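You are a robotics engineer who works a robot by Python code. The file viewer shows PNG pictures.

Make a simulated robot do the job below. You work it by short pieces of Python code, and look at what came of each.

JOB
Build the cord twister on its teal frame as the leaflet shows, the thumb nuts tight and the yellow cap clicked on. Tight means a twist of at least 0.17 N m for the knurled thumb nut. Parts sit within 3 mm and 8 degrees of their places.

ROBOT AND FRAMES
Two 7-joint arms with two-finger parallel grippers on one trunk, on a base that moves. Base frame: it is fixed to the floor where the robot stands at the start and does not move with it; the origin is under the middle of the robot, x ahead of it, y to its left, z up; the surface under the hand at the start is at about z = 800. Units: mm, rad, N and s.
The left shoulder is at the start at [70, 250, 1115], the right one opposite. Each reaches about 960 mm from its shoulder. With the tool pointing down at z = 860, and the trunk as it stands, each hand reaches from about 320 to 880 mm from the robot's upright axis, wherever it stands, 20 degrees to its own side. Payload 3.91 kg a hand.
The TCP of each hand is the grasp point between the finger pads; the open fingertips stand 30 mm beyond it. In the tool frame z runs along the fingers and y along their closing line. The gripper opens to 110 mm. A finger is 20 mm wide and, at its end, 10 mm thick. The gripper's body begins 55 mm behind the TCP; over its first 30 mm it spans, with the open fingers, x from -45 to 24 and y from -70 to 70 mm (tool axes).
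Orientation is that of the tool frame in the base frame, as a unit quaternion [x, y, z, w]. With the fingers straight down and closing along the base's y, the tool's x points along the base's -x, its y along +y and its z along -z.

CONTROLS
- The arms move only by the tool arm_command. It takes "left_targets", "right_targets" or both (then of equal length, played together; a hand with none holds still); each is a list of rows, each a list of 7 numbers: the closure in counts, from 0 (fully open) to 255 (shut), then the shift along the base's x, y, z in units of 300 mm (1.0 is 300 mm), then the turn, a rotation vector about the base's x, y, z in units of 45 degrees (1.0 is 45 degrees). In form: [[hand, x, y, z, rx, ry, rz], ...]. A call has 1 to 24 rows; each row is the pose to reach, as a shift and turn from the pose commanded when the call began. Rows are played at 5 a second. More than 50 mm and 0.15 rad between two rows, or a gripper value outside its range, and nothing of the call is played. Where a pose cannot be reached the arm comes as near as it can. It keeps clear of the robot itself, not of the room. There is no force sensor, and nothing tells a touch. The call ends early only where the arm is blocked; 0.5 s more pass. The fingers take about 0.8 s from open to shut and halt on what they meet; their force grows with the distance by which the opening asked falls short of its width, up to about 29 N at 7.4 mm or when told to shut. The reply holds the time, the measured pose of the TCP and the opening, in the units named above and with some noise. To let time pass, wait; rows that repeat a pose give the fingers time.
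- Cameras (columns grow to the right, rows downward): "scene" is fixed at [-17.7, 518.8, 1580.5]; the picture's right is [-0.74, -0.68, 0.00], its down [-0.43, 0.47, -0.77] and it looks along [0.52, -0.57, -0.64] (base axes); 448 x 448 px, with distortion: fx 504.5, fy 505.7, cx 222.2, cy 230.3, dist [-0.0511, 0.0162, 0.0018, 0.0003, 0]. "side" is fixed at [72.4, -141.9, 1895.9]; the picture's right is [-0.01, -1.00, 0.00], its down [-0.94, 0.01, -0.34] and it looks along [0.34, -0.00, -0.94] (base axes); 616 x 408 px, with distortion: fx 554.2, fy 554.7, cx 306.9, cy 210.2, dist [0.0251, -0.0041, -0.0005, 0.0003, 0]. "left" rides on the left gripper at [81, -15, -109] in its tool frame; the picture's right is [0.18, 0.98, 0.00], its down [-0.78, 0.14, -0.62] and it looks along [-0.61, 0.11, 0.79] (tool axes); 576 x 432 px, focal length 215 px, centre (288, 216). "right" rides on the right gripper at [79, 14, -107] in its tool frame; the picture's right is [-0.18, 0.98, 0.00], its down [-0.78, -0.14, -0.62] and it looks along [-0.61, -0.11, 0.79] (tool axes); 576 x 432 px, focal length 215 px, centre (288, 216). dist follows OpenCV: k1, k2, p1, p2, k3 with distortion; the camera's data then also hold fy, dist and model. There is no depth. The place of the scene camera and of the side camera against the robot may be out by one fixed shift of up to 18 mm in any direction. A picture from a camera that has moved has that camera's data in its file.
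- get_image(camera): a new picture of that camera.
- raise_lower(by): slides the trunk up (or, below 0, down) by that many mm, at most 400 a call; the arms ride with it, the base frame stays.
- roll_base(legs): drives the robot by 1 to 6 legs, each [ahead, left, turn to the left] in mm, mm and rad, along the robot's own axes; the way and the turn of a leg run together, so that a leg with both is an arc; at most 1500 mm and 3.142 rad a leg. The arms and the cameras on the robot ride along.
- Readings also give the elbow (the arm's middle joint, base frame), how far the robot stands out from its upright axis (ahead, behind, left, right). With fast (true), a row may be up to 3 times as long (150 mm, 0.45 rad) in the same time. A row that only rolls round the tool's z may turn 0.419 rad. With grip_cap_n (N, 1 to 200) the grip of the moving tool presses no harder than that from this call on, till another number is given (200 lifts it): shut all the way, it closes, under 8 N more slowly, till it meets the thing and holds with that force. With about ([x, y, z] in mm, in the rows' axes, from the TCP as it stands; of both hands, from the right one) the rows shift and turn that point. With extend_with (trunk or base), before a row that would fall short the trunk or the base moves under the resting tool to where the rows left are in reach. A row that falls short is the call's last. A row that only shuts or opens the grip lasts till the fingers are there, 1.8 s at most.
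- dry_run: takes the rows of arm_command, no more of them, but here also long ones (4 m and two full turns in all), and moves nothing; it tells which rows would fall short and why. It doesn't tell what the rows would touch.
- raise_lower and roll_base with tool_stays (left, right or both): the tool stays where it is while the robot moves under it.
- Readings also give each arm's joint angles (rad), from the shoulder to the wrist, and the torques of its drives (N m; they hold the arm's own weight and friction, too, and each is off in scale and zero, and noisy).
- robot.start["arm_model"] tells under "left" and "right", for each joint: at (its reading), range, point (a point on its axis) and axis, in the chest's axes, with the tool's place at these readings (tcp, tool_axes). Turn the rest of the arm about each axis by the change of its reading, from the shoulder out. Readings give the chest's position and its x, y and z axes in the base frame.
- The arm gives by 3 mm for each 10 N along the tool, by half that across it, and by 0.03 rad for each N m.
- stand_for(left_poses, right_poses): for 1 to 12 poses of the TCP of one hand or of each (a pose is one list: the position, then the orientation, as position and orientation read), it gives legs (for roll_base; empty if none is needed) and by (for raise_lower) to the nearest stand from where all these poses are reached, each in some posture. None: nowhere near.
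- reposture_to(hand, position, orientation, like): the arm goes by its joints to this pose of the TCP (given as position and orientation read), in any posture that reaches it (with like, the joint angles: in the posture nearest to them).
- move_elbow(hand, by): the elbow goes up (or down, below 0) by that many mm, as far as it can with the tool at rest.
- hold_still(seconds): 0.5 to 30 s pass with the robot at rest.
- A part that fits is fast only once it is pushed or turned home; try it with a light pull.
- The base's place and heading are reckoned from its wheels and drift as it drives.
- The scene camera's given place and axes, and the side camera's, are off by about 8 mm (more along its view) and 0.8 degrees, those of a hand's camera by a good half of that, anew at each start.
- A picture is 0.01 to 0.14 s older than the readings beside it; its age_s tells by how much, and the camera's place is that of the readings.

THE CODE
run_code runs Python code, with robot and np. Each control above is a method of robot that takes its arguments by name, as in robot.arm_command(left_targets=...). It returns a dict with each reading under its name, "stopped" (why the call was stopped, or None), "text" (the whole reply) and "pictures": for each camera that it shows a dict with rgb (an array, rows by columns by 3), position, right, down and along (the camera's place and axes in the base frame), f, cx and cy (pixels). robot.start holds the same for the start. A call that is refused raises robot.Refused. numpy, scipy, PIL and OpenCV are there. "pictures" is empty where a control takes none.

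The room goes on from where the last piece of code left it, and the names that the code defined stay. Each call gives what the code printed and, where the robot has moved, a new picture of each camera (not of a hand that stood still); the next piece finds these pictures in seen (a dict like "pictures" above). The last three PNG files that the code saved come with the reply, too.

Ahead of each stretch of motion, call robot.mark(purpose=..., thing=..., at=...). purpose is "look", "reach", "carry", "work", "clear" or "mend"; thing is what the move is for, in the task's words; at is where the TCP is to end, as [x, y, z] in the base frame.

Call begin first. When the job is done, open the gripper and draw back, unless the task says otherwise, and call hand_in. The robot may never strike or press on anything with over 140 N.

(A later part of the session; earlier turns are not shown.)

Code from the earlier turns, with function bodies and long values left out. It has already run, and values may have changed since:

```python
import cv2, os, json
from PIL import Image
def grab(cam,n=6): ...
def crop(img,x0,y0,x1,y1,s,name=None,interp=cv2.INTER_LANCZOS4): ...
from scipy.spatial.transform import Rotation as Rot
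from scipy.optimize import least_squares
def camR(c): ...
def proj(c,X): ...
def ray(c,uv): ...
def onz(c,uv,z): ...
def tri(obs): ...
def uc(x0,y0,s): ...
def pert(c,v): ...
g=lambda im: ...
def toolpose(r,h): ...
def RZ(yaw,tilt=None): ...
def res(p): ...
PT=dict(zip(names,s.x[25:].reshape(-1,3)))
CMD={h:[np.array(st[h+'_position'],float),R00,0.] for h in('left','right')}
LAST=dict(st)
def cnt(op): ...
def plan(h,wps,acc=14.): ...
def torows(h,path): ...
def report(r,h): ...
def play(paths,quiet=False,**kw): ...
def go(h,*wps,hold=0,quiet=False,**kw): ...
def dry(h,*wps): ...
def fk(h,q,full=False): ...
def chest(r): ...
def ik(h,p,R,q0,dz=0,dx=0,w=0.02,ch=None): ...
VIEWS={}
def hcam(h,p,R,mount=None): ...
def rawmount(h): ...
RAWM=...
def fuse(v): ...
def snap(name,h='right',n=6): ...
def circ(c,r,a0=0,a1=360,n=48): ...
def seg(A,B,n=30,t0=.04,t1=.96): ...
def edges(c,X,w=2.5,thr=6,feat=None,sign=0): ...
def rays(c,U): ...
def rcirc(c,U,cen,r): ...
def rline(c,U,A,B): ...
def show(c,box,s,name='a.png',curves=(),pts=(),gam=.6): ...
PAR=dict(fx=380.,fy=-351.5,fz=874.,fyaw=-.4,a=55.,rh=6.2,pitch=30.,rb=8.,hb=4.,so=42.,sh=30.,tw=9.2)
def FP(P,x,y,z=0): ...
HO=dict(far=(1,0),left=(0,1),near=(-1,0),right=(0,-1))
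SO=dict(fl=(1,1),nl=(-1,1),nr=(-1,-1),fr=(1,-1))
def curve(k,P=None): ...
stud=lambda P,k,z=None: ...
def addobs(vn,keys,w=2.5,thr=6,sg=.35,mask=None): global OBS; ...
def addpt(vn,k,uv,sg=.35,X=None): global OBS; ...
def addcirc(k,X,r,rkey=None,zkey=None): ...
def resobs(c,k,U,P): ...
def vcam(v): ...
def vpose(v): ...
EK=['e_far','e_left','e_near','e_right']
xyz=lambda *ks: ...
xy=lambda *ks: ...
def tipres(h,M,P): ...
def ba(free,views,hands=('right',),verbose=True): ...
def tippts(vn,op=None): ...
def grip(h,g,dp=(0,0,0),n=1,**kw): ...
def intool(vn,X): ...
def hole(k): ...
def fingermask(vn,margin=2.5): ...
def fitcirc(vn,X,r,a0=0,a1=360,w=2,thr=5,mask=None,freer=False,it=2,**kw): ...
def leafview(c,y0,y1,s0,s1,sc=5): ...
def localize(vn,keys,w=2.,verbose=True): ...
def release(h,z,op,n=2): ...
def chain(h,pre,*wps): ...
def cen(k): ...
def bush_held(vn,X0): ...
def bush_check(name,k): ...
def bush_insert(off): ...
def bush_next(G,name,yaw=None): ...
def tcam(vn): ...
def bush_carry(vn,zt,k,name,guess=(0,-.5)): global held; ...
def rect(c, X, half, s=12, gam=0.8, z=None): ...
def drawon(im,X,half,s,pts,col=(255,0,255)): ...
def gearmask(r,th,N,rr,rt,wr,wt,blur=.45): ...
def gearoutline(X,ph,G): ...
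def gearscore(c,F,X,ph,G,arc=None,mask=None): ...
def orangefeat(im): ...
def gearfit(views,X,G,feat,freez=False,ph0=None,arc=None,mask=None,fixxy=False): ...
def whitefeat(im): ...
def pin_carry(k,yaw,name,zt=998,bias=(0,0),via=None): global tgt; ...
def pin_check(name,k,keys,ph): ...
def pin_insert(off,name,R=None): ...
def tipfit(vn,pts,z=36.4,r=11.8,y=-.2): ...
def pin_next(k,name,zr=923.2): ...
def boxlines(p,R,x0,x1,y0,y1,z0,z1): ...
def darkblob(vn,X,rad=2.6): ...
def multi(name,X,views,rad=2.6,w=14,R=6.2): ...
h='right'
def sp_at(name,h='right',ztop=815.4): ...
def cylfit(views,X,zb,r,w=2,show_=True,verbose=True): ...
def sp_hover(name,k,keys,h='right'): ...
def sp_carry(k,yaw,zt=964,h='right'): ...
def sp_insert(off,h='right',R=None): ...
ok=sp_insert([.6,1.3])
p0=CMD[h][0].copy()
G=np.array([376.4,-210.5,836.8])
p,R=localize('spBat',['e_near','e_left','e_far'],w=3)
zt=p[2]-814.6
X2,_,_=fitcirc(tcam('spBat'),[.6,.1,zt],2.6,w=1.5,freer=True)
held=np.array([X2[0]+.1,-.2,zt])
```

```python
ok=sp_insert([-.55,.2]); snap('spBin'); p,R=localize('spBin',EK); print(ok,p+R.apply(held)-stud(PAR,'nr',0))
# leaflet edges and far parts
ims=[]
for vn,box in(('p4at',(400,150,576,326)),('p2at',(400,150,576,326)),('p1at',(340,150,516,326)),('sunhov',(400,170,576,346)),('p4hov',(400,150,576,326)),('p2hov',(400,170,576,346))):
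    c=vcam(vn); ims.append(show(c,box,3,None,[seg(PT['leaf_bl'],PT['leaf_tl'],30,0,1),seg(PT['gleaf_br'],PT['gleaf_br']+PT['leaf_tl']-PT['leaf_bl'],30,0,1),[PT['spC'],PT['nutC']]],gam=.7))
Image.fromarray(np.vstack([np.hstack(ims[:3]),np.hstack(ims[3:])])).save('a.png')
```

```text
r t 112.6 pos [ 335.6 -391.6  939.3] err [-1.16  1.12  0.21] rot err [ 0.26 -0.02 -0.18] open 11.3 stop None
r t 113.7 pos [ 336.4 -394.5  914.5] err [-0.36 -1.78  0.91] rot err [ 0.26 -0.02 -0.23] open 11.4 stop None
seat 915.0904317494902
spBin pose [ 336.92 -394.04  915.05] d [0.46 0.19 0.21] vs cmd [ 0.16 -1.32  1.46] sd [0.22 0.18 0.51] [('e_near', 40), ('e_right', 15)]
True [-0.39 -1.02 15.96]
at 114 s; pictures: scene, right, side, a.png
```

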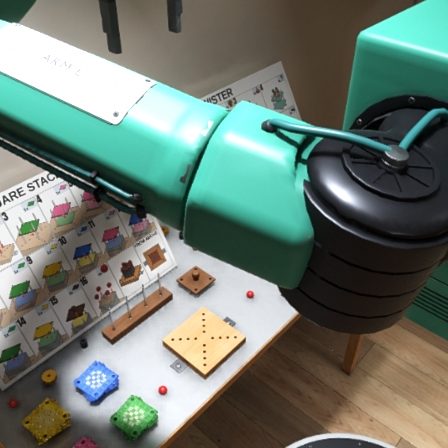

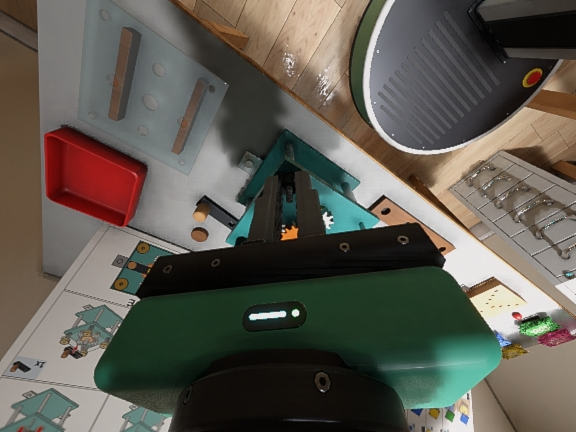

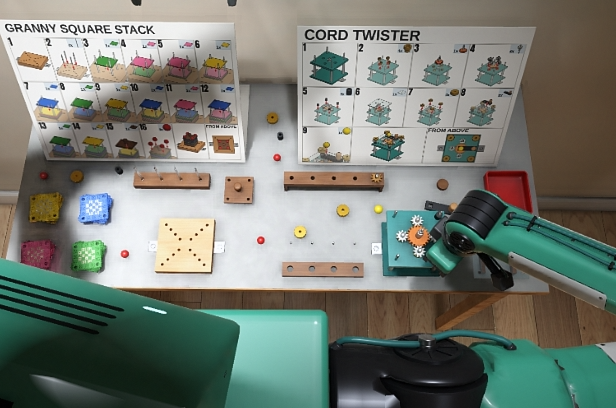

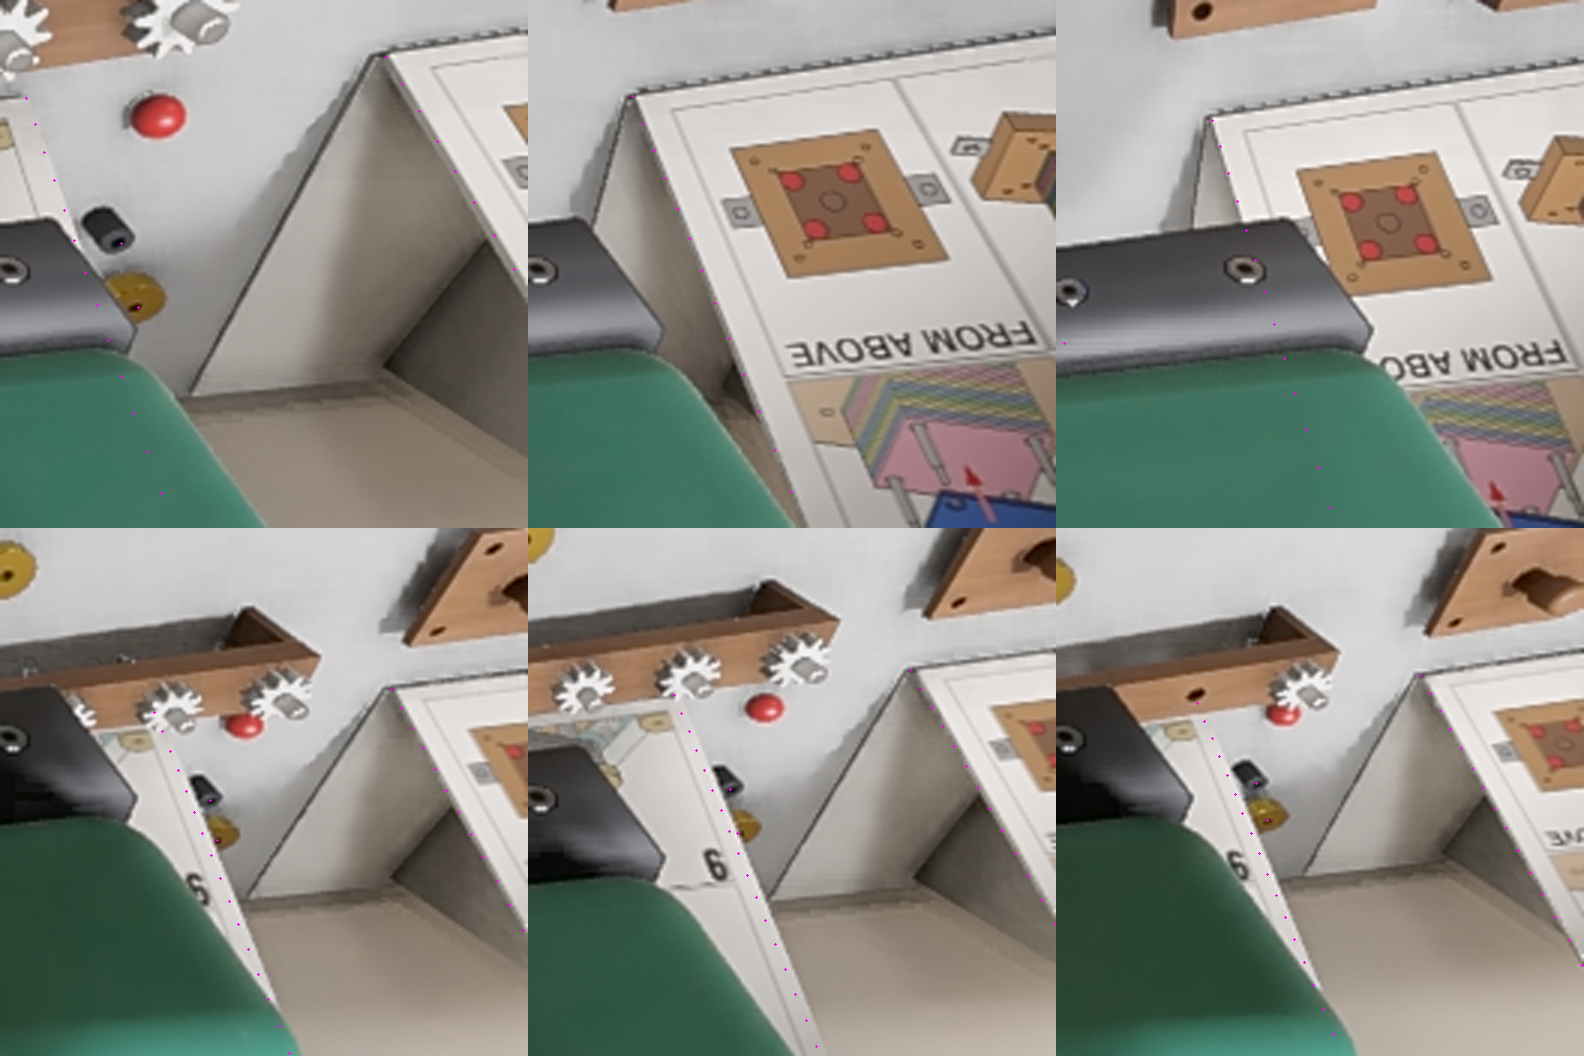

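```python
def edgefit(views,A,sl):
    # edge: x=A0+(z-803)*sl[0], y=A1+(z-803)*sl[1]
    v=np.array([A[0],A[1],sl[0],sl[1]],float); L=lambda v,z:np.array([v[0]+(z-803)*v[2],v[1]+(z-803)*v[3],z])
    for w in(3,1.5):
        E=[]
        for vn in views:
            c=vcam(vn); U=edges(c,seg(L(v,803),L(v,1055),60),w,thr=5); U=U[fingermask(vn,4)(U)] if len(U) else U
            if len(U)>4: E.append((c,U))
        s=least_squares(lambda v:np.r_[np.concatenate([rline(c,U,L(v,803),L(v,1055)) for c,U in E]),(v[2]-.577)*200,v[3]*200],v,loss='cauchy',f_scale=.5); v=s.x
    print(v,[len(U) for c,U in E],np.median(np.abs(s.fun))); return v
eC=edgefit(['r0','p4at','sunhov','p4hov','p2hov','p4in','l0','l1','sunin'],[563,-125],[.577,0])
eG=edgefit(['r0','p4at','p2at','p3at','sunhov','p4hov','p2hov','l0','l1'],[568,-11.6],[.577,0])
Image.fromarray(np.hstack([show(vcam(vn),b,4,None,[seg([e[0],e[1],803],[e[0]+257*e[2],e[1]+257*e[3],1060],40,0,1) for e in(eC,eG)]) for vn,b in(('l0',(130,80,300,300)),('l1',(170,50,340,270)))])).save('a.png')
cC=cylfit(['p4at','sunhov','p2hov','l0'],[627.5,-85.5,814.5],799.5,6)
X,e=tri([(vcam(vn),darkblob(vn,np.array([670,-67.8,813]),2.2)) for vn in('p4at','p2hov','l0','l1')]); print(X,e); nutC=X
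# gripper model (tool frame)
def boxpts(x0,x1,y0,y1,z0,z1,d=5):
    a=[np.linspace(u,w,max(2,int(abs(w-u)/d)+1)) for u,w in((x0,x1),(y0,y1),(z0,z1))]; G=np.stack(np.meshgrid(*a),-1).reshape(-1,3)
    return G[(G[:,0]==x0)|(G[:,0]==x1)|(G[:,1]==y0)|(G[:,1]==y1)|(G[:,2]==z0)|(G[:,2]==z1)]
def gripmodel(op,h='right'):
    M={'body':boxpts(-24,24,-58,58,-96,-55),'nose':boxpts(-45,-24,-24,24,-96,-58)}
    M['fing']=np.vstack([boxpts(-10,10,s*op/2,s*(op/2+t),za,zb) for s in(-1,1) for t,za,zb in((10,10,31.5),(17,-55,10))])
    M['flange']=np.vstack([circ([0,0,z],35,n=36) for z in range(-150,-95,5)])
    t,Rm=RAWM[h]; M['cam']=t+Rm.apply(boxpts(-15,15,-15,15,-26,6,4))
    M['bracket']=np.vstack([seg(np.array([30,t[1]*.4,-125.])+d,t+[0,0,-8]+d,12,0,1) for d in([0,7,0],[0,-7,0],[0,0,7],[0,0,-25])])
    sp=np.random.RandomState(0).randn(600,3); M['wrist']=np.array([0,0,-190])+sp/np.linalg.norm(sp,axis=1)[:,None]*62
    return M
def boarddist(X,e,side):
    n=np.array([-1,0,e[2]]);n/=np.linalg.norm(n); u=np.array([e[2],0,1]);u/=np.linalg.norm(u); d=X-[e[0],e[1],803]
    dn=d@n; du=d@u; dy=(d[:,1]-d[:,2]*e[3])*side
    comp=np.stack([np.maximum(dn,-dn-4),np.maximum(-du,du-301),dy],1)
    return np.linalg.norm(np.maximum(comp,0),axis=1)+np.minimum(comp.max(1),0)
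def clear(p,R,op=22,h='right'):
    out={}
    for k,V in gripmodel(op,h).items():
        X=p+R.apply(V); out[k]=(round(boarddist(X,eC,1).min(),1),round(boarddist(X,eG,-1).min(),1))
    return out
def pose_at(G,yaw,tilt,zt):
    R=RZ(yaw,[0,-tilt,0]); return np.array(G)-R.apply([0,0,zt]),R
for yaw,tilt in((90,0),(82,0),(75,0),(70,0),(80,5)):
    print('sp',yaw,tilt,clear(*pose_at([cC[0],cC[1],814.6],yaw,tilt,22)))
for yaw,tilt in((60,0),(70,8),(70,12),(75,15),(80,15),(80,20),(90,20),(90,25)):
    print('nut',yaw,tilt,clear(*pose_at([nutC[0],nutC[1],809],yaw,tilt,27),op=34))
```

```text
[ 561.48 -124.14    0.57   -0.01] [60, 11, 31, 30, 29, 59, 14] 0.1868393327229143
[565.67 -13.76   0.58  -0.  ] [17, 14, 28, 33, 22, 24, 28, 45, 55] 0.33490451359385665
[628.23 -85.89 814.72 800.79   5.3    1.78] 0.1770445042558763
[671.   -68.86 813.02] [array([0.7, 0.5]), array([-0.7, -0.1]), array([-0.2,  0. ]), array([ 0.3, -0.2])]
sp 90 0 {'body': (np.float64(14.8), np.float64(47.7)), 'nose': (np.float64(62.8), np.float64(26.7)), 'fing': (np.float64(28.6), np.float64(61.8)), 'flange': (np.float64(5.5), np.float64(37.9)), 'cam': (np.float64(5.7), np.float64(138.5)), 'bracket': (np.float64(20.0), np.float64(104.4)), 'wrist': (np.float64(4.2), np.float64(30.3))}
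sp 82 0 {'body': (np.float64(12.9), np.float64(45.4)), 'nose': (np.float64(60.8), np.float64(24.8)), 'fing': (np.float64(30.4), np.float64(58.1)), 'flange': (np.float64(5.2), np.float64(38.0)), 'cam': (np.float64(16.5), np.float64(137.5)), 'bracket': (np.float64(24.4), np.float64(105.0)), 'wrist': (np.float64(4.2), np.float64(30.3))}
sp 75 0 {'body': (np.float64(10.5), np.float64(42.0)), 'nose': (np.float64(58.0), np.float64(22.2)), 'fing': (np.float64(31.3), np.float64(55.0)), 'flange': (np.float64(5.2), np.float64(38.2)), 'cam': (np.float64(25.8), np.float64(135.4)), 'bracket': (np.float64(28.1), np.float64(104.5)), 'wrist': (np.float64(4.8), np.float64(30.4))}
sp 70 0 {'body': (np.float64(8.7), np.float64(38.9)), 'nose': (np.float64(55.8), np.float64(21.3)), 'fing': (np.float64(30.2), np.float64(52.9)), 'flange': (np.float64(5.5), np.float64(37.9)), 'cam': (np.float64(31.1), np.float64(133.6)), 'bracket': (np.float64(30.4), np.float64(104.0)), 'wrist': (np.float64(4.4), np.float64(30.8))}
sp 80 5 {'body': (np.float64(10.5), np.float64(45.5)), 'nose': (np.float64(58.6), np.float64(25.0)), 'fing': (np.float64(29.5), np.float64(57.2)), 'flange': (np.float64(9.2), np.float64(40.6)), 'cam': (np.float64(27.0), np.float64(140.1)), 'bracket': (np.float64(35.8), np.float64(108.2)), 'wrist': (np.float64(17.4), np.float64(40.5))}
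nut 60 0 {'body': (np.float64(38.6), np.float64(4.9)), 'nose': (np.float64(84.7), np.float64(23.3)), 'fing': (np.float64(63.3), np.float64(36.5)), 'flange': (np.float64(21.4), np.float64(19.5)), 'cam': (np.float64(3.1), np.float64(98.6)), 'bracket': (np.float64(11.1), np.float64(75.0)), 'wrist': (np.float64(-1.4), np.float64(-2.0))}
nut 70 8 {'body': (np.float64(33.1), np.float64(12.4)), 'nose': (np.float64(79.5), np.float64(5.0)), 'fing': (np.float64(56.9), np.float64(35.6)), 'flange': (np.float64(21.2), np.float64(19.6)), 'cam': (np.float64(6.5), np.float64(108.5)), 'bracket': (np.float64(15.9), np.float64(81.7)), 'wrist': (np.float64(7.8), np.float64(10.6))}
nut 70 12 {'body': (np.float64(30.1), np.float64(12.5)), 'nose': (np.float64(76.2), np.float64(4.2)), 'fing': (np.float64(55.5), np.float64(34.7)), 'flange': (np.float64(21.1), np.float64(19.6)), 'cam': (np.float64(11.5), np.float64(110.3)), 'bracket': (np.float64(22.6), np.float64(83.4)), 'wrist': (np.float64(15.1), np.float64(17.0))}
nut 75 15 {'body': (np.float64(29.7), np.float64(17.4)), 'nose': (np.float64(76.4), np.float64(5.0)), 'fing': (np.float64(53.2), np.float64(36.7)), 'flange': (np.float64(21.2), np.float64(19.8)), 'cam': (np.float64(9.7), np.float64(114.0)), 'bracket': (np.float64(23.9), np.float64(85.5)), 'wrist': (np.float64(21.1), np.float64(23.4))}
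nut 80 15 {'body': (np.float64(31.1), np.float64(22.3)), 'nose': (np.float64(78.4), np.float64(6.2)), 'fing': (np.float64(51.6), np.float64(39.3)), 'flange': (np.float64(21.0), np.float64(19.7)), 'cam': (np.float64(4.3), np.float64(116.1)), 'bracket': (np.float64(20.5), np.float64(86.0)), 'wrist': (np.float64(21.2), np.float64(23.6))}
nut 80 20 {'body': (np.float64(29.1), np.float64(22.7)), 'nose': (np.float64(76.5), np.float64(6.3)), 'fing': (np.float64(50.7), np.float64(39.1)), 'flange': (np.float64(21.6), np.float64(20.9)), 'cam': (np.float64(10.4), np.float64(118.1)), 'bracket': (np.float64(27.5), np.float64(88.4)), 'wrist': (np.float64(31.6), np.float64(33.4))}
nut 90 20 {'body': (np.float64(31.7), np.float64(30.7)), 'nose': (np.float64(79.8), np.float64(9.7)), 'fing': (np.float64(45.8), np.float64(44.8)), 'flange': (np.float64(21.6), np.float64(20.9)), 'cam': (np.float64(0.3), np.float64(121.1)), 'bracket': (np.float64(20.3), np.float64(88.7)), 'wrist': (np.float64(31.1), np.float64(33.4))}
nut 90 25 {'body': (np.float64(31.6), np.float64(30.6)), 'nose': (np.float64(79.7), np.float64(9.7)), 'fing': (np.float64(45.7), np.float64(44.9)), 'flange': (np.float64(23.0), np.float64(23.6)), 'cam': (np.float64(6.7), np.float64(122.8)), 'bracket': (np.float64(26.6), np.float64(91.2)), 'wrist': (np.float64(40.1), np.float64(43.0))}
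at 114 s; pictures: a.png
```

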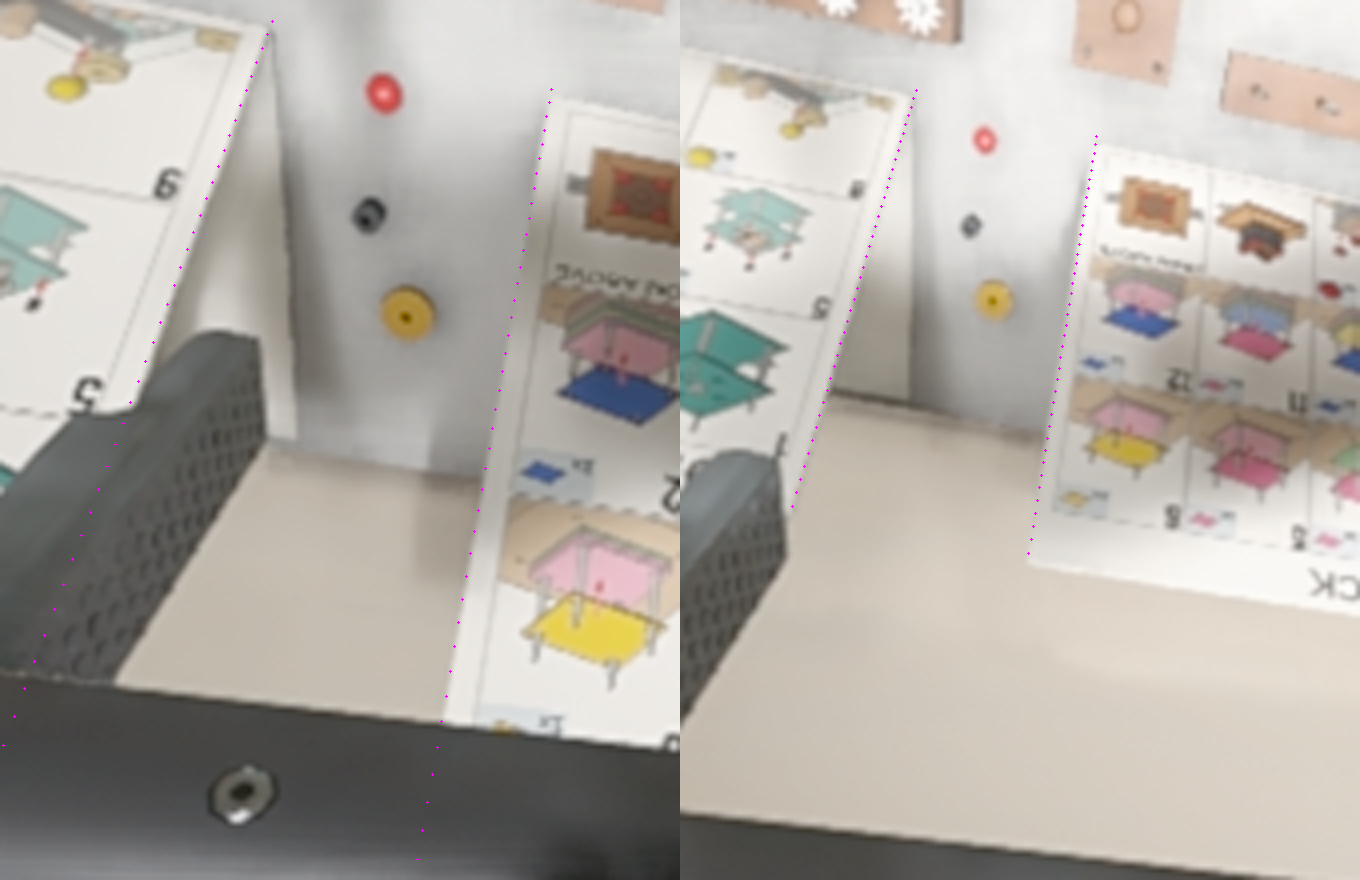

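```python
def minclear(p,R,op=22,h='right'):
    c=clear(p,R,op,h); k=min(c,key=lambda k:min(c[k])); return float(min(c[k])),k
def RL(yaw,lean): return RZ(yaw)*Rot.from_euler('y',lean,degrees=True)
Gs=np.array([cC[0],cC[1],814.6])
for yaw in(70,76,82):
    for lean in(0,4,7,10):
        R=RL(yaw,lean); p=Gs-[0,0,5]-R.apply([0,0,26]); print(yaw,lean,R.apply([0,0,-1]),minclear(p,R))
RC=RL(76,7); GC=Gs-[0,0,5]-RC.apply([0,0,26]); print(GC)
p0=CMD['right'][0].copy()
WP=[dict(p=[p0[0],p0[1],940],v=25,r=3,g=cnt(22)),dict(p=[p0[0],p0[1],976],r=15),dict(p=[530,-95,955],R=RC,r=50),dict(p=GC+[-14,0,36],v=25)]
path=plan('right',WP); print([minclear(p,R)[0] for p,R,_ in path])
dry('right',*(WP+[dict(p=GC)]))
```

```text
70 0 [0. 0. 1.] (4.1, 'wrist')
70 4 [0.02 0.07 1.  ] (10.1, 'wrist')
70 7 [0.04 0.11 0.99] (5.6, 'wrist')
70 10 [0.06 0.16 0.98] (-1.1, 'wrist')
76 0 [0. 0. 1.] (4.7, 'wrist')
76 4 [0.02 0.07 1.  ] (12.0, 'wrist')
76 7 [0.03 0.12 0.99] (7.5, 'wrist')
76 10 [0.04 0.17 0.98] (-0.8, 'wrist')
82 0 [0. 0. 1.] (3.8, 'wrist')
82 4 [0.01 0.07 1.  ] (12.3, 'wrist')
82 7 [0.02 0.12 0.99] (8.4, 'wrist')
82 10 [0.02 0.17 0.98] (1.1, 'wrist')
[629.   -82.82 835.41]
[222.7, 234.7, 235.4, 214.1, 193.0, 171.8, 150.8, 129.7, 108.8, 87.6, 65.1, 41.7, 22.7, 8.9, 13.8, 17.6]
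18 rows; every row is in reach
at 114 s; pictures: scene, side
```

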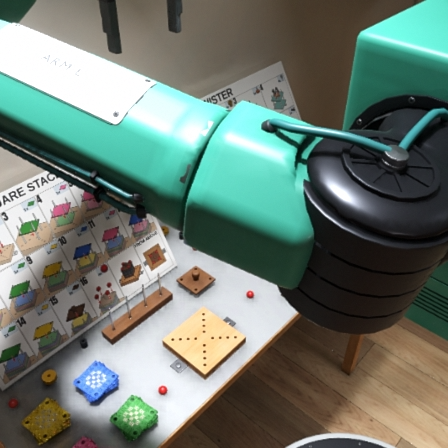

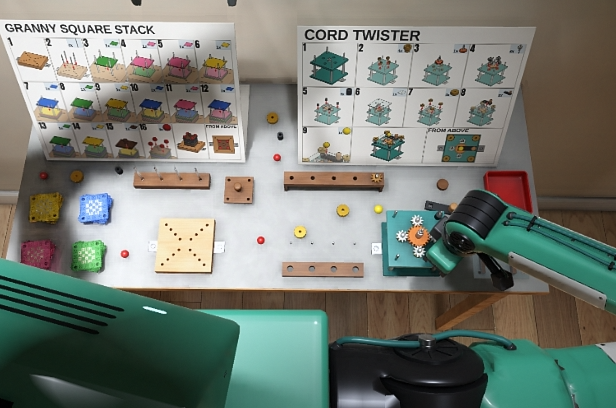

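```python
h='right'
RC=RL(80,4); GC=Gs-[0,0,5]-RC.apply([0,0,26.5]); print(GC,minclear(GC,RC))
p0=CMD[h][0].copy()
robot.mark(purpose='clear',thing='black spacer',at=[round(p0[0],1),round(p0[1],1),915])
play({h:release(h,915.2,22,1)},quiet=True)
WP=[dict(p=[p0[0],p0[1],940],v=25,r=3),dict(p=[p0[0],p0[1],976],r=15),dict(p=[520,-82,958],R=RC,r=45),dict(p=GC+[-14,6,36],v=25)]
path=plan('right',WP); print([minclear(p,R)[0] for p,R,_ in path])
robot.mark(purpose='reach',thing='black spacer',at=GC.round(1).tolist())
play({h:path}); snap('spCpre'); c=vcam('spCpre')
show(c,(120,0,460,260),4,'a.png',[seg([e[0],e[1],803],[e[0]+257*e[2],e[1]+257*e[3],1060],80,0,1) for e in(eC,eG)]+[circ(Gs,6),circ(nutC,12.5)],gam=.6)
print(LAST['right_elbow'],LAST['right_joint angles'])
```

```text
[628.55 -84.07 836.04] (12.2, 'wrist')
[223.1, 234.6, 237.0, 217.9, 198.8, 179.8, 161.0, 142.1, 123.4, 104.7, 87.8, 65.5, 45.4, 29.2, 16.1, 18.9, 17.9]
r t 118.3 pos [615.2 -77.7 873.3] err [0.65 0.37 1.26] rot err [ 0.03  0.21 -0.07] open 21.6 stop None
[391.8, -354.5, 1128.7] [0.967, 0.312, -1.36, 1.297, 0.986, -1.489, -0.428]
at 118 s; pictures: scene, right, side, a.png
```

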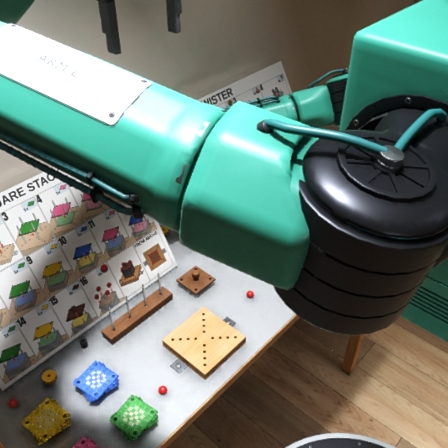

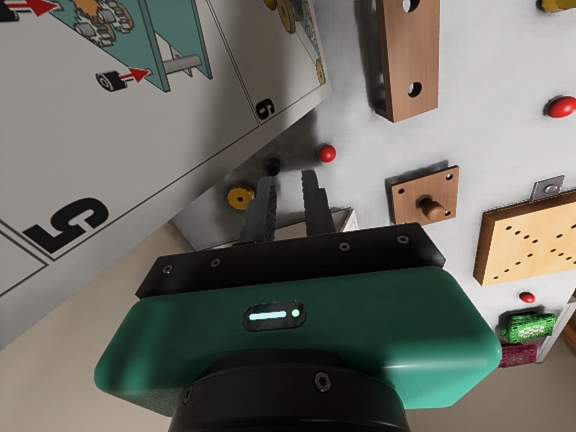

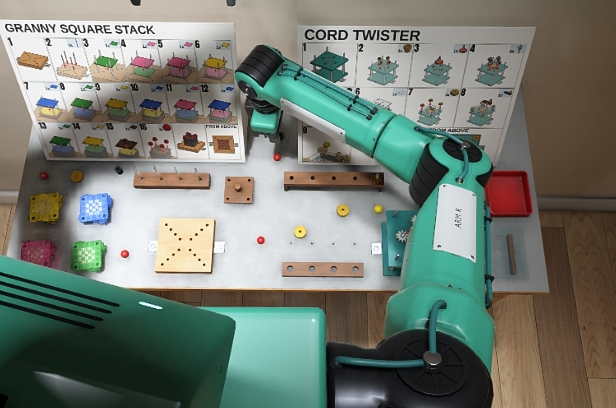

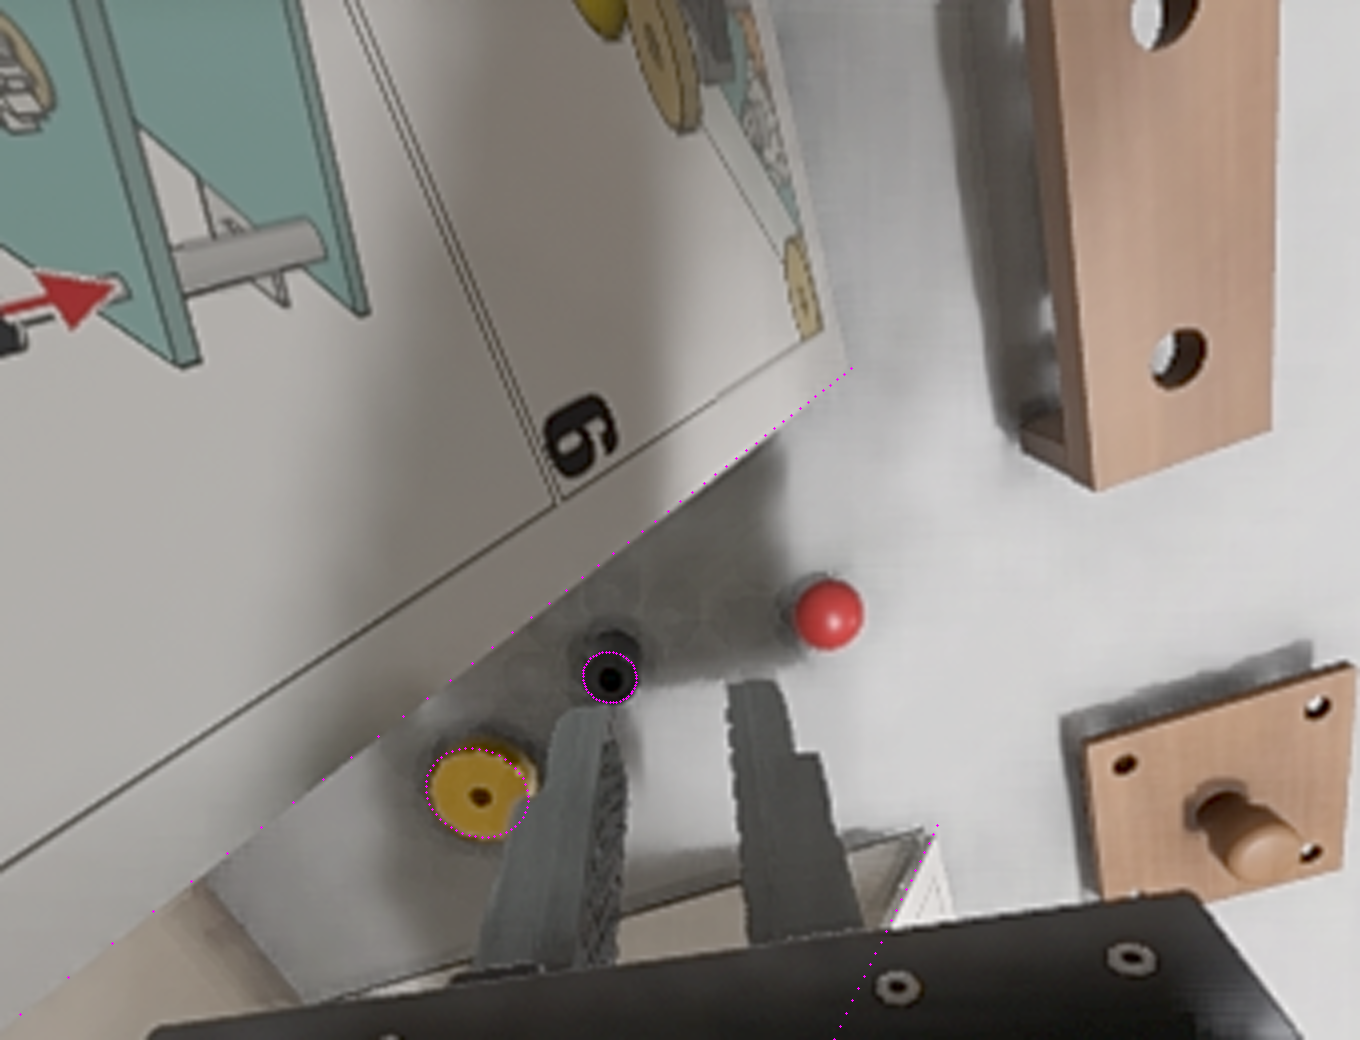

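```python
def tcam(vn):
    v=VIEWS[vn]; c=hcam(v['h'],np.zeros(3),v.get('Rl',Rot.identity())); c['rgb']=v['rgb']; return c
go(h,dict(p=GC+[-.4,-.2,18],v=12,r=4),dict(p=GC+[-.4,-.2,0],v=9))
v=snap('spCat'); v['Rl']=Rot.from_euler('y',4,degrees=True)
zt=(CMD[h][0][2]*2+v['p'][2])/3-814.6; c=tcam('spCat')
X2,r2,U2=fitcirc(c,[1.8,0,zt],2.6,w=2.5,freer=True,it=3); print(X2,r2); u=proj(c,X2+[0,0,4])[0]
show(c,(u[0]-25,u[1]-25,u[0]+25,u[1]+25),20,'a.png',[circ(X2,6),circ(X2+[0,0,16],6)],[U2],gam=.5)
print(LAST['right_joint torques'])
```

```text
r t 120.1 pos [627.8 -83.7 836.7] err [-0.35  0.57  0.66] rot err [ 0.03  0.21 -0.07] open 21.6 stop None
[ 1.09 -0.22 21.74] 2.5820792480210226
[26.97, -1.83, 4.1, 4.52, -0.04, -0.05, 0.35]
at 120 s; pictures: scene, right, side, a.png
```

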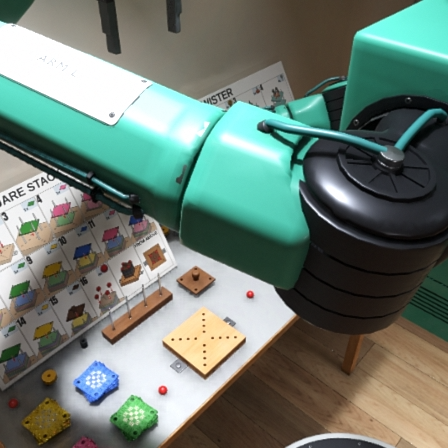

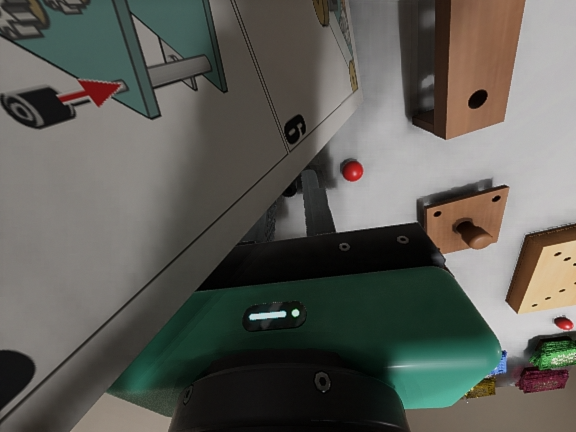

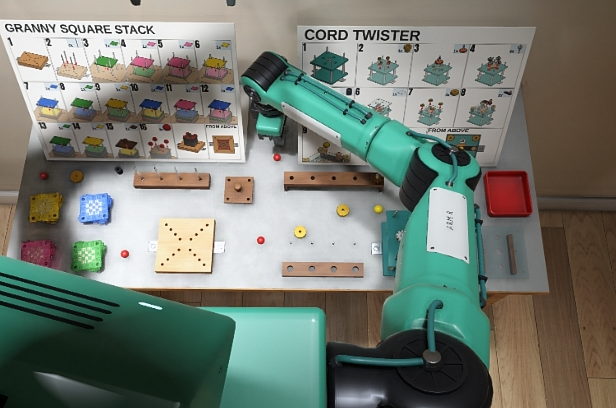

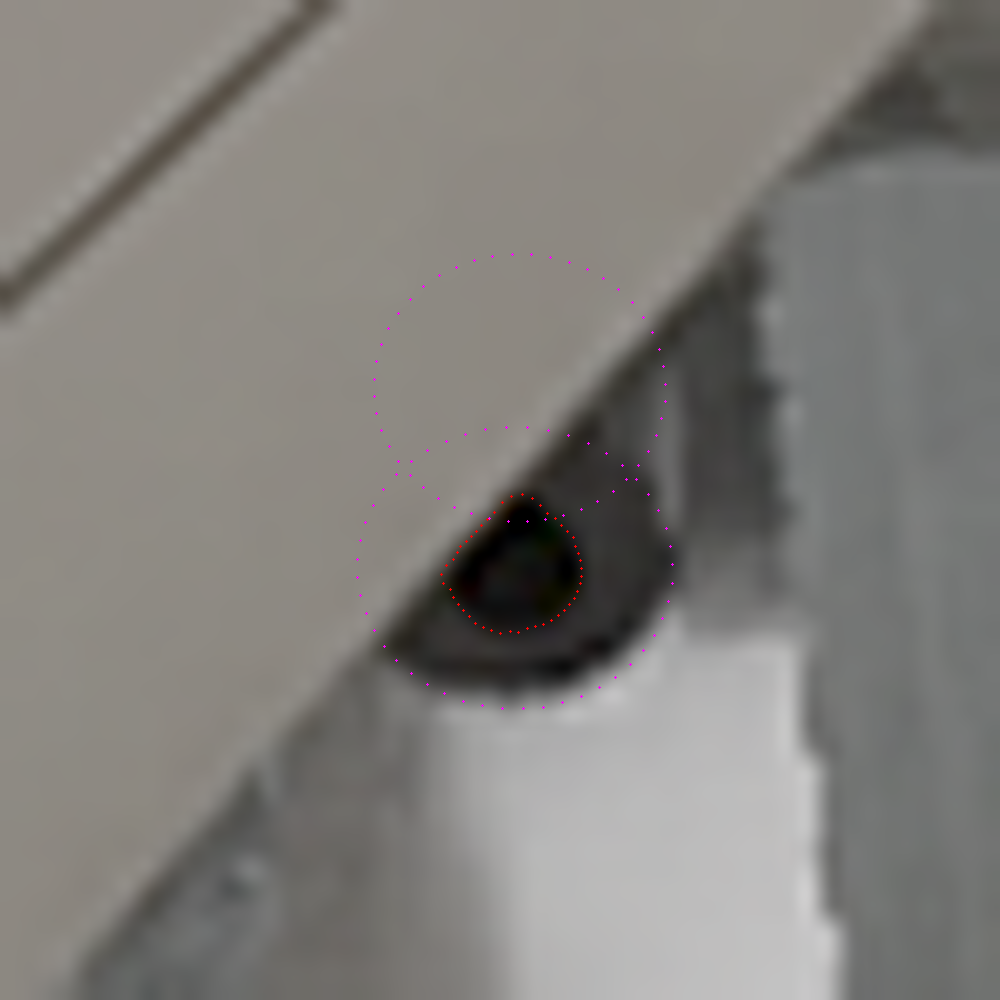

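```python
held=np.array([1.4,-.2,21.8]); Rl=Rot.from_euler('y',4,degrees=True)
grip('right',255,n=1); p0=CMD[h][0].copy()
tgt=stud(PAR,'fl')+[0,0,3+16]-RZ(80).apply(held)
WP=[dict(p=p0+[0,0,16],v=12,r=5),dict(p=p0+[-16,6,40],v=22,r=12),dict(p=[530,-85,950],r=45),dict(p=[tgt[0],tgt[1],966],r=14),dict(p=tgt,v=14)]
path=plan('right',WP); print([minclear(p,R,12)[0] for p,R,_ in path])
robot.mark(purpose='carry',thing='black spacer',at=(tgt-[0,0,33]).round(1).tolist())
play({h:path})
def sp_hover(name,k,keys,h='right',Rl=None):
    v=snap(name,h); p,R=localize(name,keys)
    if Rl is not None: v['Rl']=Rl; R=R*Rl.inv()
    c=tcam(name)
    X2,r2,U2=fitcirc(c,held,2.6,w=1.5,freer=True); X1,r1,U1=fitcirc(c,held,6,w=1.5,mask=fingermask(name,.5))
    print('held',held,'bore',X2,round(r2,2),'outer',X1)
    B=p+R.apply(held+[0,0,16]); off=(stud(PAR,k)-B); print('off',off,'by bore',stud(PAR,k)-(p+R.apply(X2+[0,0,16])))
    u=proj(c,held+[0,0,16])[0]
    a=show(vcam(name),(round(u[0])-22,round(u[1])-28,round(u[0])+22,round(u[1])+28),16,None,[circ(stud(PAR,k,z),2.5,n=20) for z in(0,30)]+[circ(B,6),circ(p+R.apply(held),6)],[U2],gam=.5)
    b=show(vcam(name),(176,40,400,264),4,None,[curve(x) for x in keys]+[circ(stud(PAR,kk,z),2.5,n=12) for z in(0,30) for kk in SO],gam=.6)
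    Image.fromarray(np.hstack([a,b])).save('a.png'); return off[:2]
off=sp_hover('spChov','fl',EK,Rl=Rl)
```

```text
r t 120.7 pos [627.  -84.3 835.9] err [-1.15 -0.03 -0.14] rot err [ 0.03  0.21 -0.07] open 11.2 stop None
[15.0, 19.3, 18.2, 23.3, 55.2, 81.0, 97.1, 113.9, 130.7, 147.6, 162.7, 167.1, 162.1]
r t 124.4 pos [ 421.4 -308.8  947.6] err [-0.28 -0.22  0.41] rot err [ 0.03  0.21 -0.07] open 11.3 stop None
spChov pose [ 422.51 -309.29  947.15] d [ 1.05 -0.78 -0.56] vs cmd [ 0.83 -0.71 -0.03] sd [0.11 0.09 0.2 ] [('e_far', 44), ('e_left', 31), ('e_near', 45), ('e_right', 34)]
held [ 1.4 -0.2 21.8] bore [ 1.59 -0.39 21.8 ] 2.78 outer [ 2.06  0.36 21.8 ]
off [-0.73  0.69 -2.97] by bore [-0.89  0.91 -2.96]
at 124 s; pictures: scene, right, side, a.png
```

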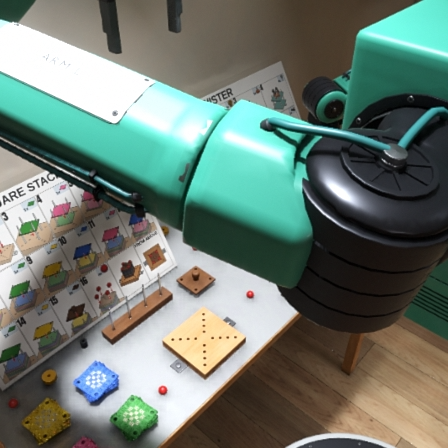

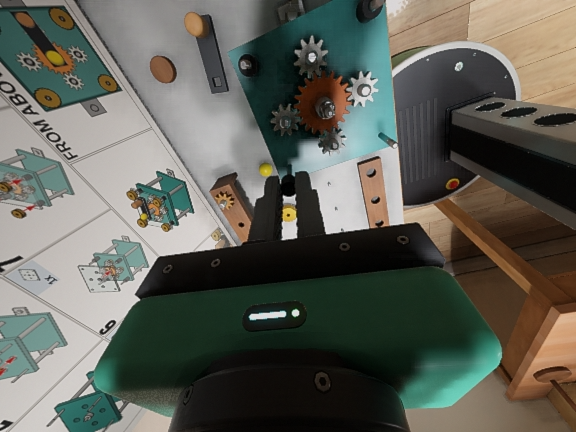

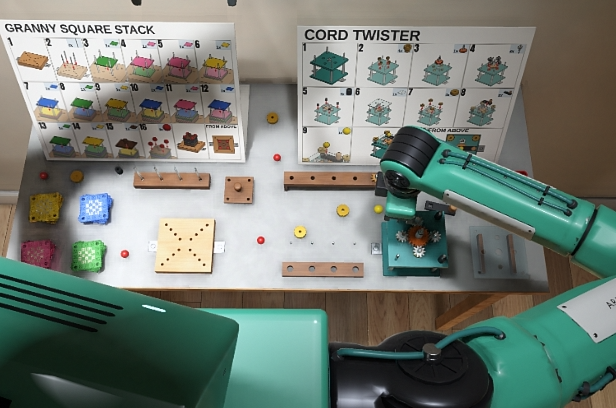

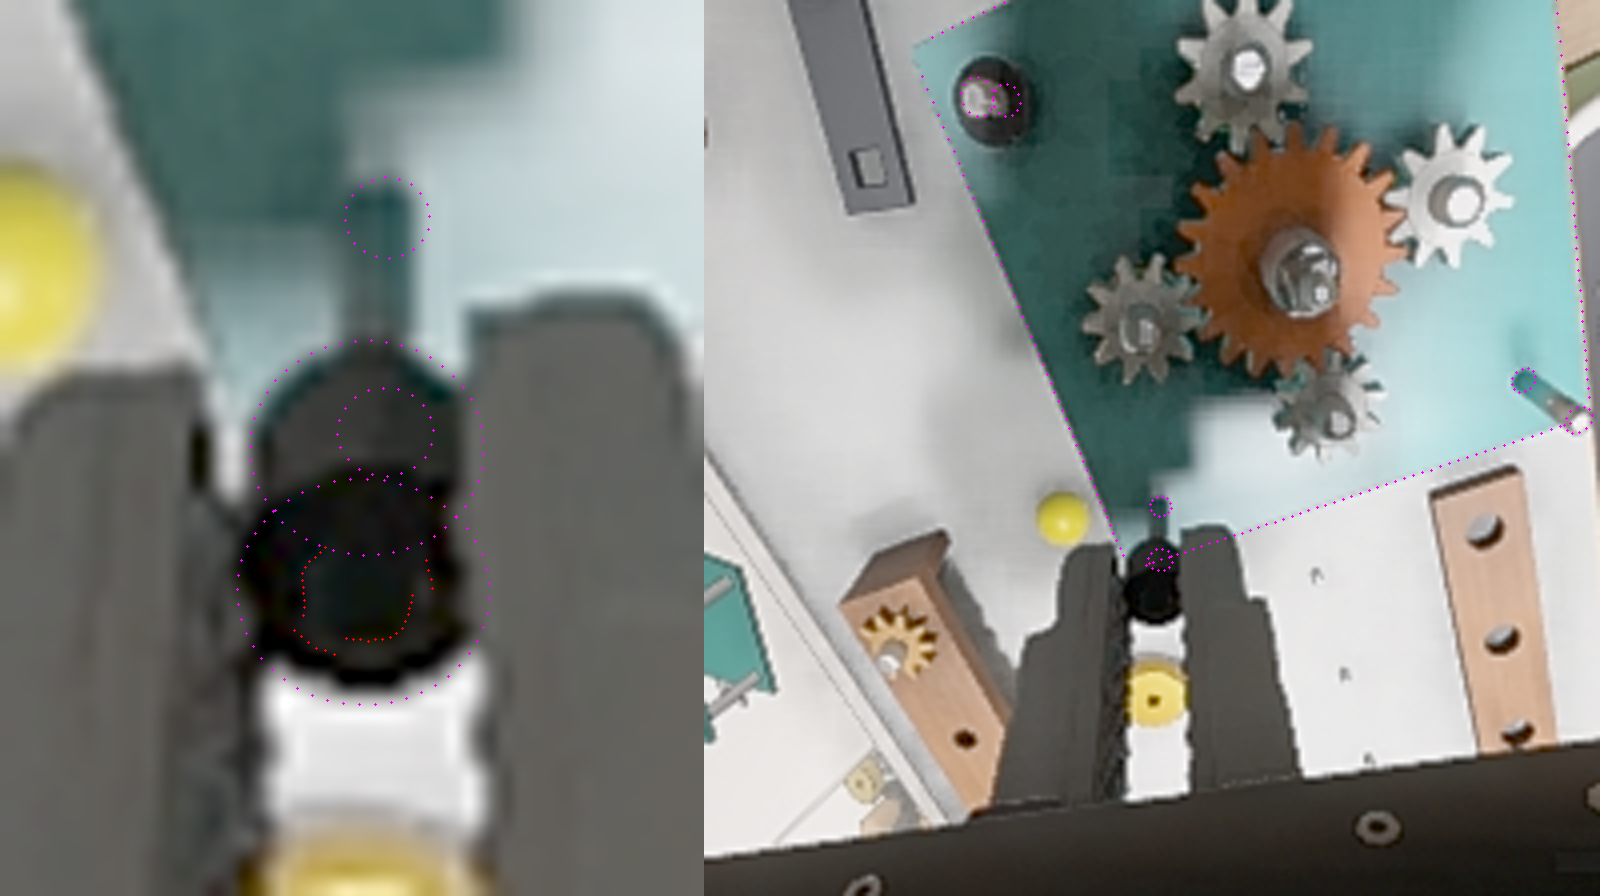

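```python
ok=sp_insert([-.2,.95]); v=snap('spCin'); p,R=localize('spCin',EK); print(ok,p+(R*Rl.inv()).apply(held)-stud(PAR,'fl',0))
PAR.update(cx=370.3,cy=-523.6,cz=816.,cyaw=-.3,ca=53.,cb=53.)
def CP(P,x,y,z=0):
    a=np.radians(P['cyaw']); return np.array([P['cx']+x*np.cos(a)-y*np.sin(a),P['cy']+x*np.sin(a)+y*np.cos(a),P['cz']+z])
def covercurves(P):
    cs=[seg(CP(P,SO[a][0]*P['ca'],SO[a][1]*P['cb']),CP(P,SO[b][0]*P['ca'],SO[b][1]*P['cb']),40,0,1) for a,b in(('fl','fr'),('fr','nr'),('nr','nl'),('nl','fl'))]
    return cs+[circ(CP(P,0,0),7,n=24)]+[circ(CP(P,30*a,30*b),5.2,n=20) for a,b in HO.values()]+[circ(CP(P,42*a,42*b),3.3,n=14) for a,b in SO.values()]
def enh(c):
    q=dict(c); im=c['rgb'].astype(np.float32); q['rgb']=np.clip((im-cv2.GaussianBlur(im,(0,0),8))*3.5+128,0,255).astype(np.uint8); return q
show(enh(vcam('spBhov')),(90,0,250,170),7,'a.png',covercurves(PAR),gam=1)
show(enh(vcam('p4in')),(20,60,185,200),8,'b.png',covercurves(PAR),gam=1)
```

```text
r t 125.5 pos [ 421.  -307.8  937.8] err [-0.48 -0.17 -0.39] rot err [ 0.03  0.21 -0.07] open 11.3 stop None
r t 126.6 pos [ 421.9 -308.5  914.3] err [ 0.42 -0.87  1.61] rot err [-0.06  0.14 -0.07] open 11.3 stop None
seat 914.1865389519363
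spCin pose [ 422.38 -308.99  914.61] d [ 0.53 -0.26  0.22] vs cmd [ 0.9  -1.37  1.92] sd [0.08 0.07 0.14] [('e_far', 38), ('e_left', 33), ('e_near', 42), ('e_right', 24)]
True [ 0.66 -0.42 16.42]
at 127 s; pictures: scene, right, side, a.png, b.png
```

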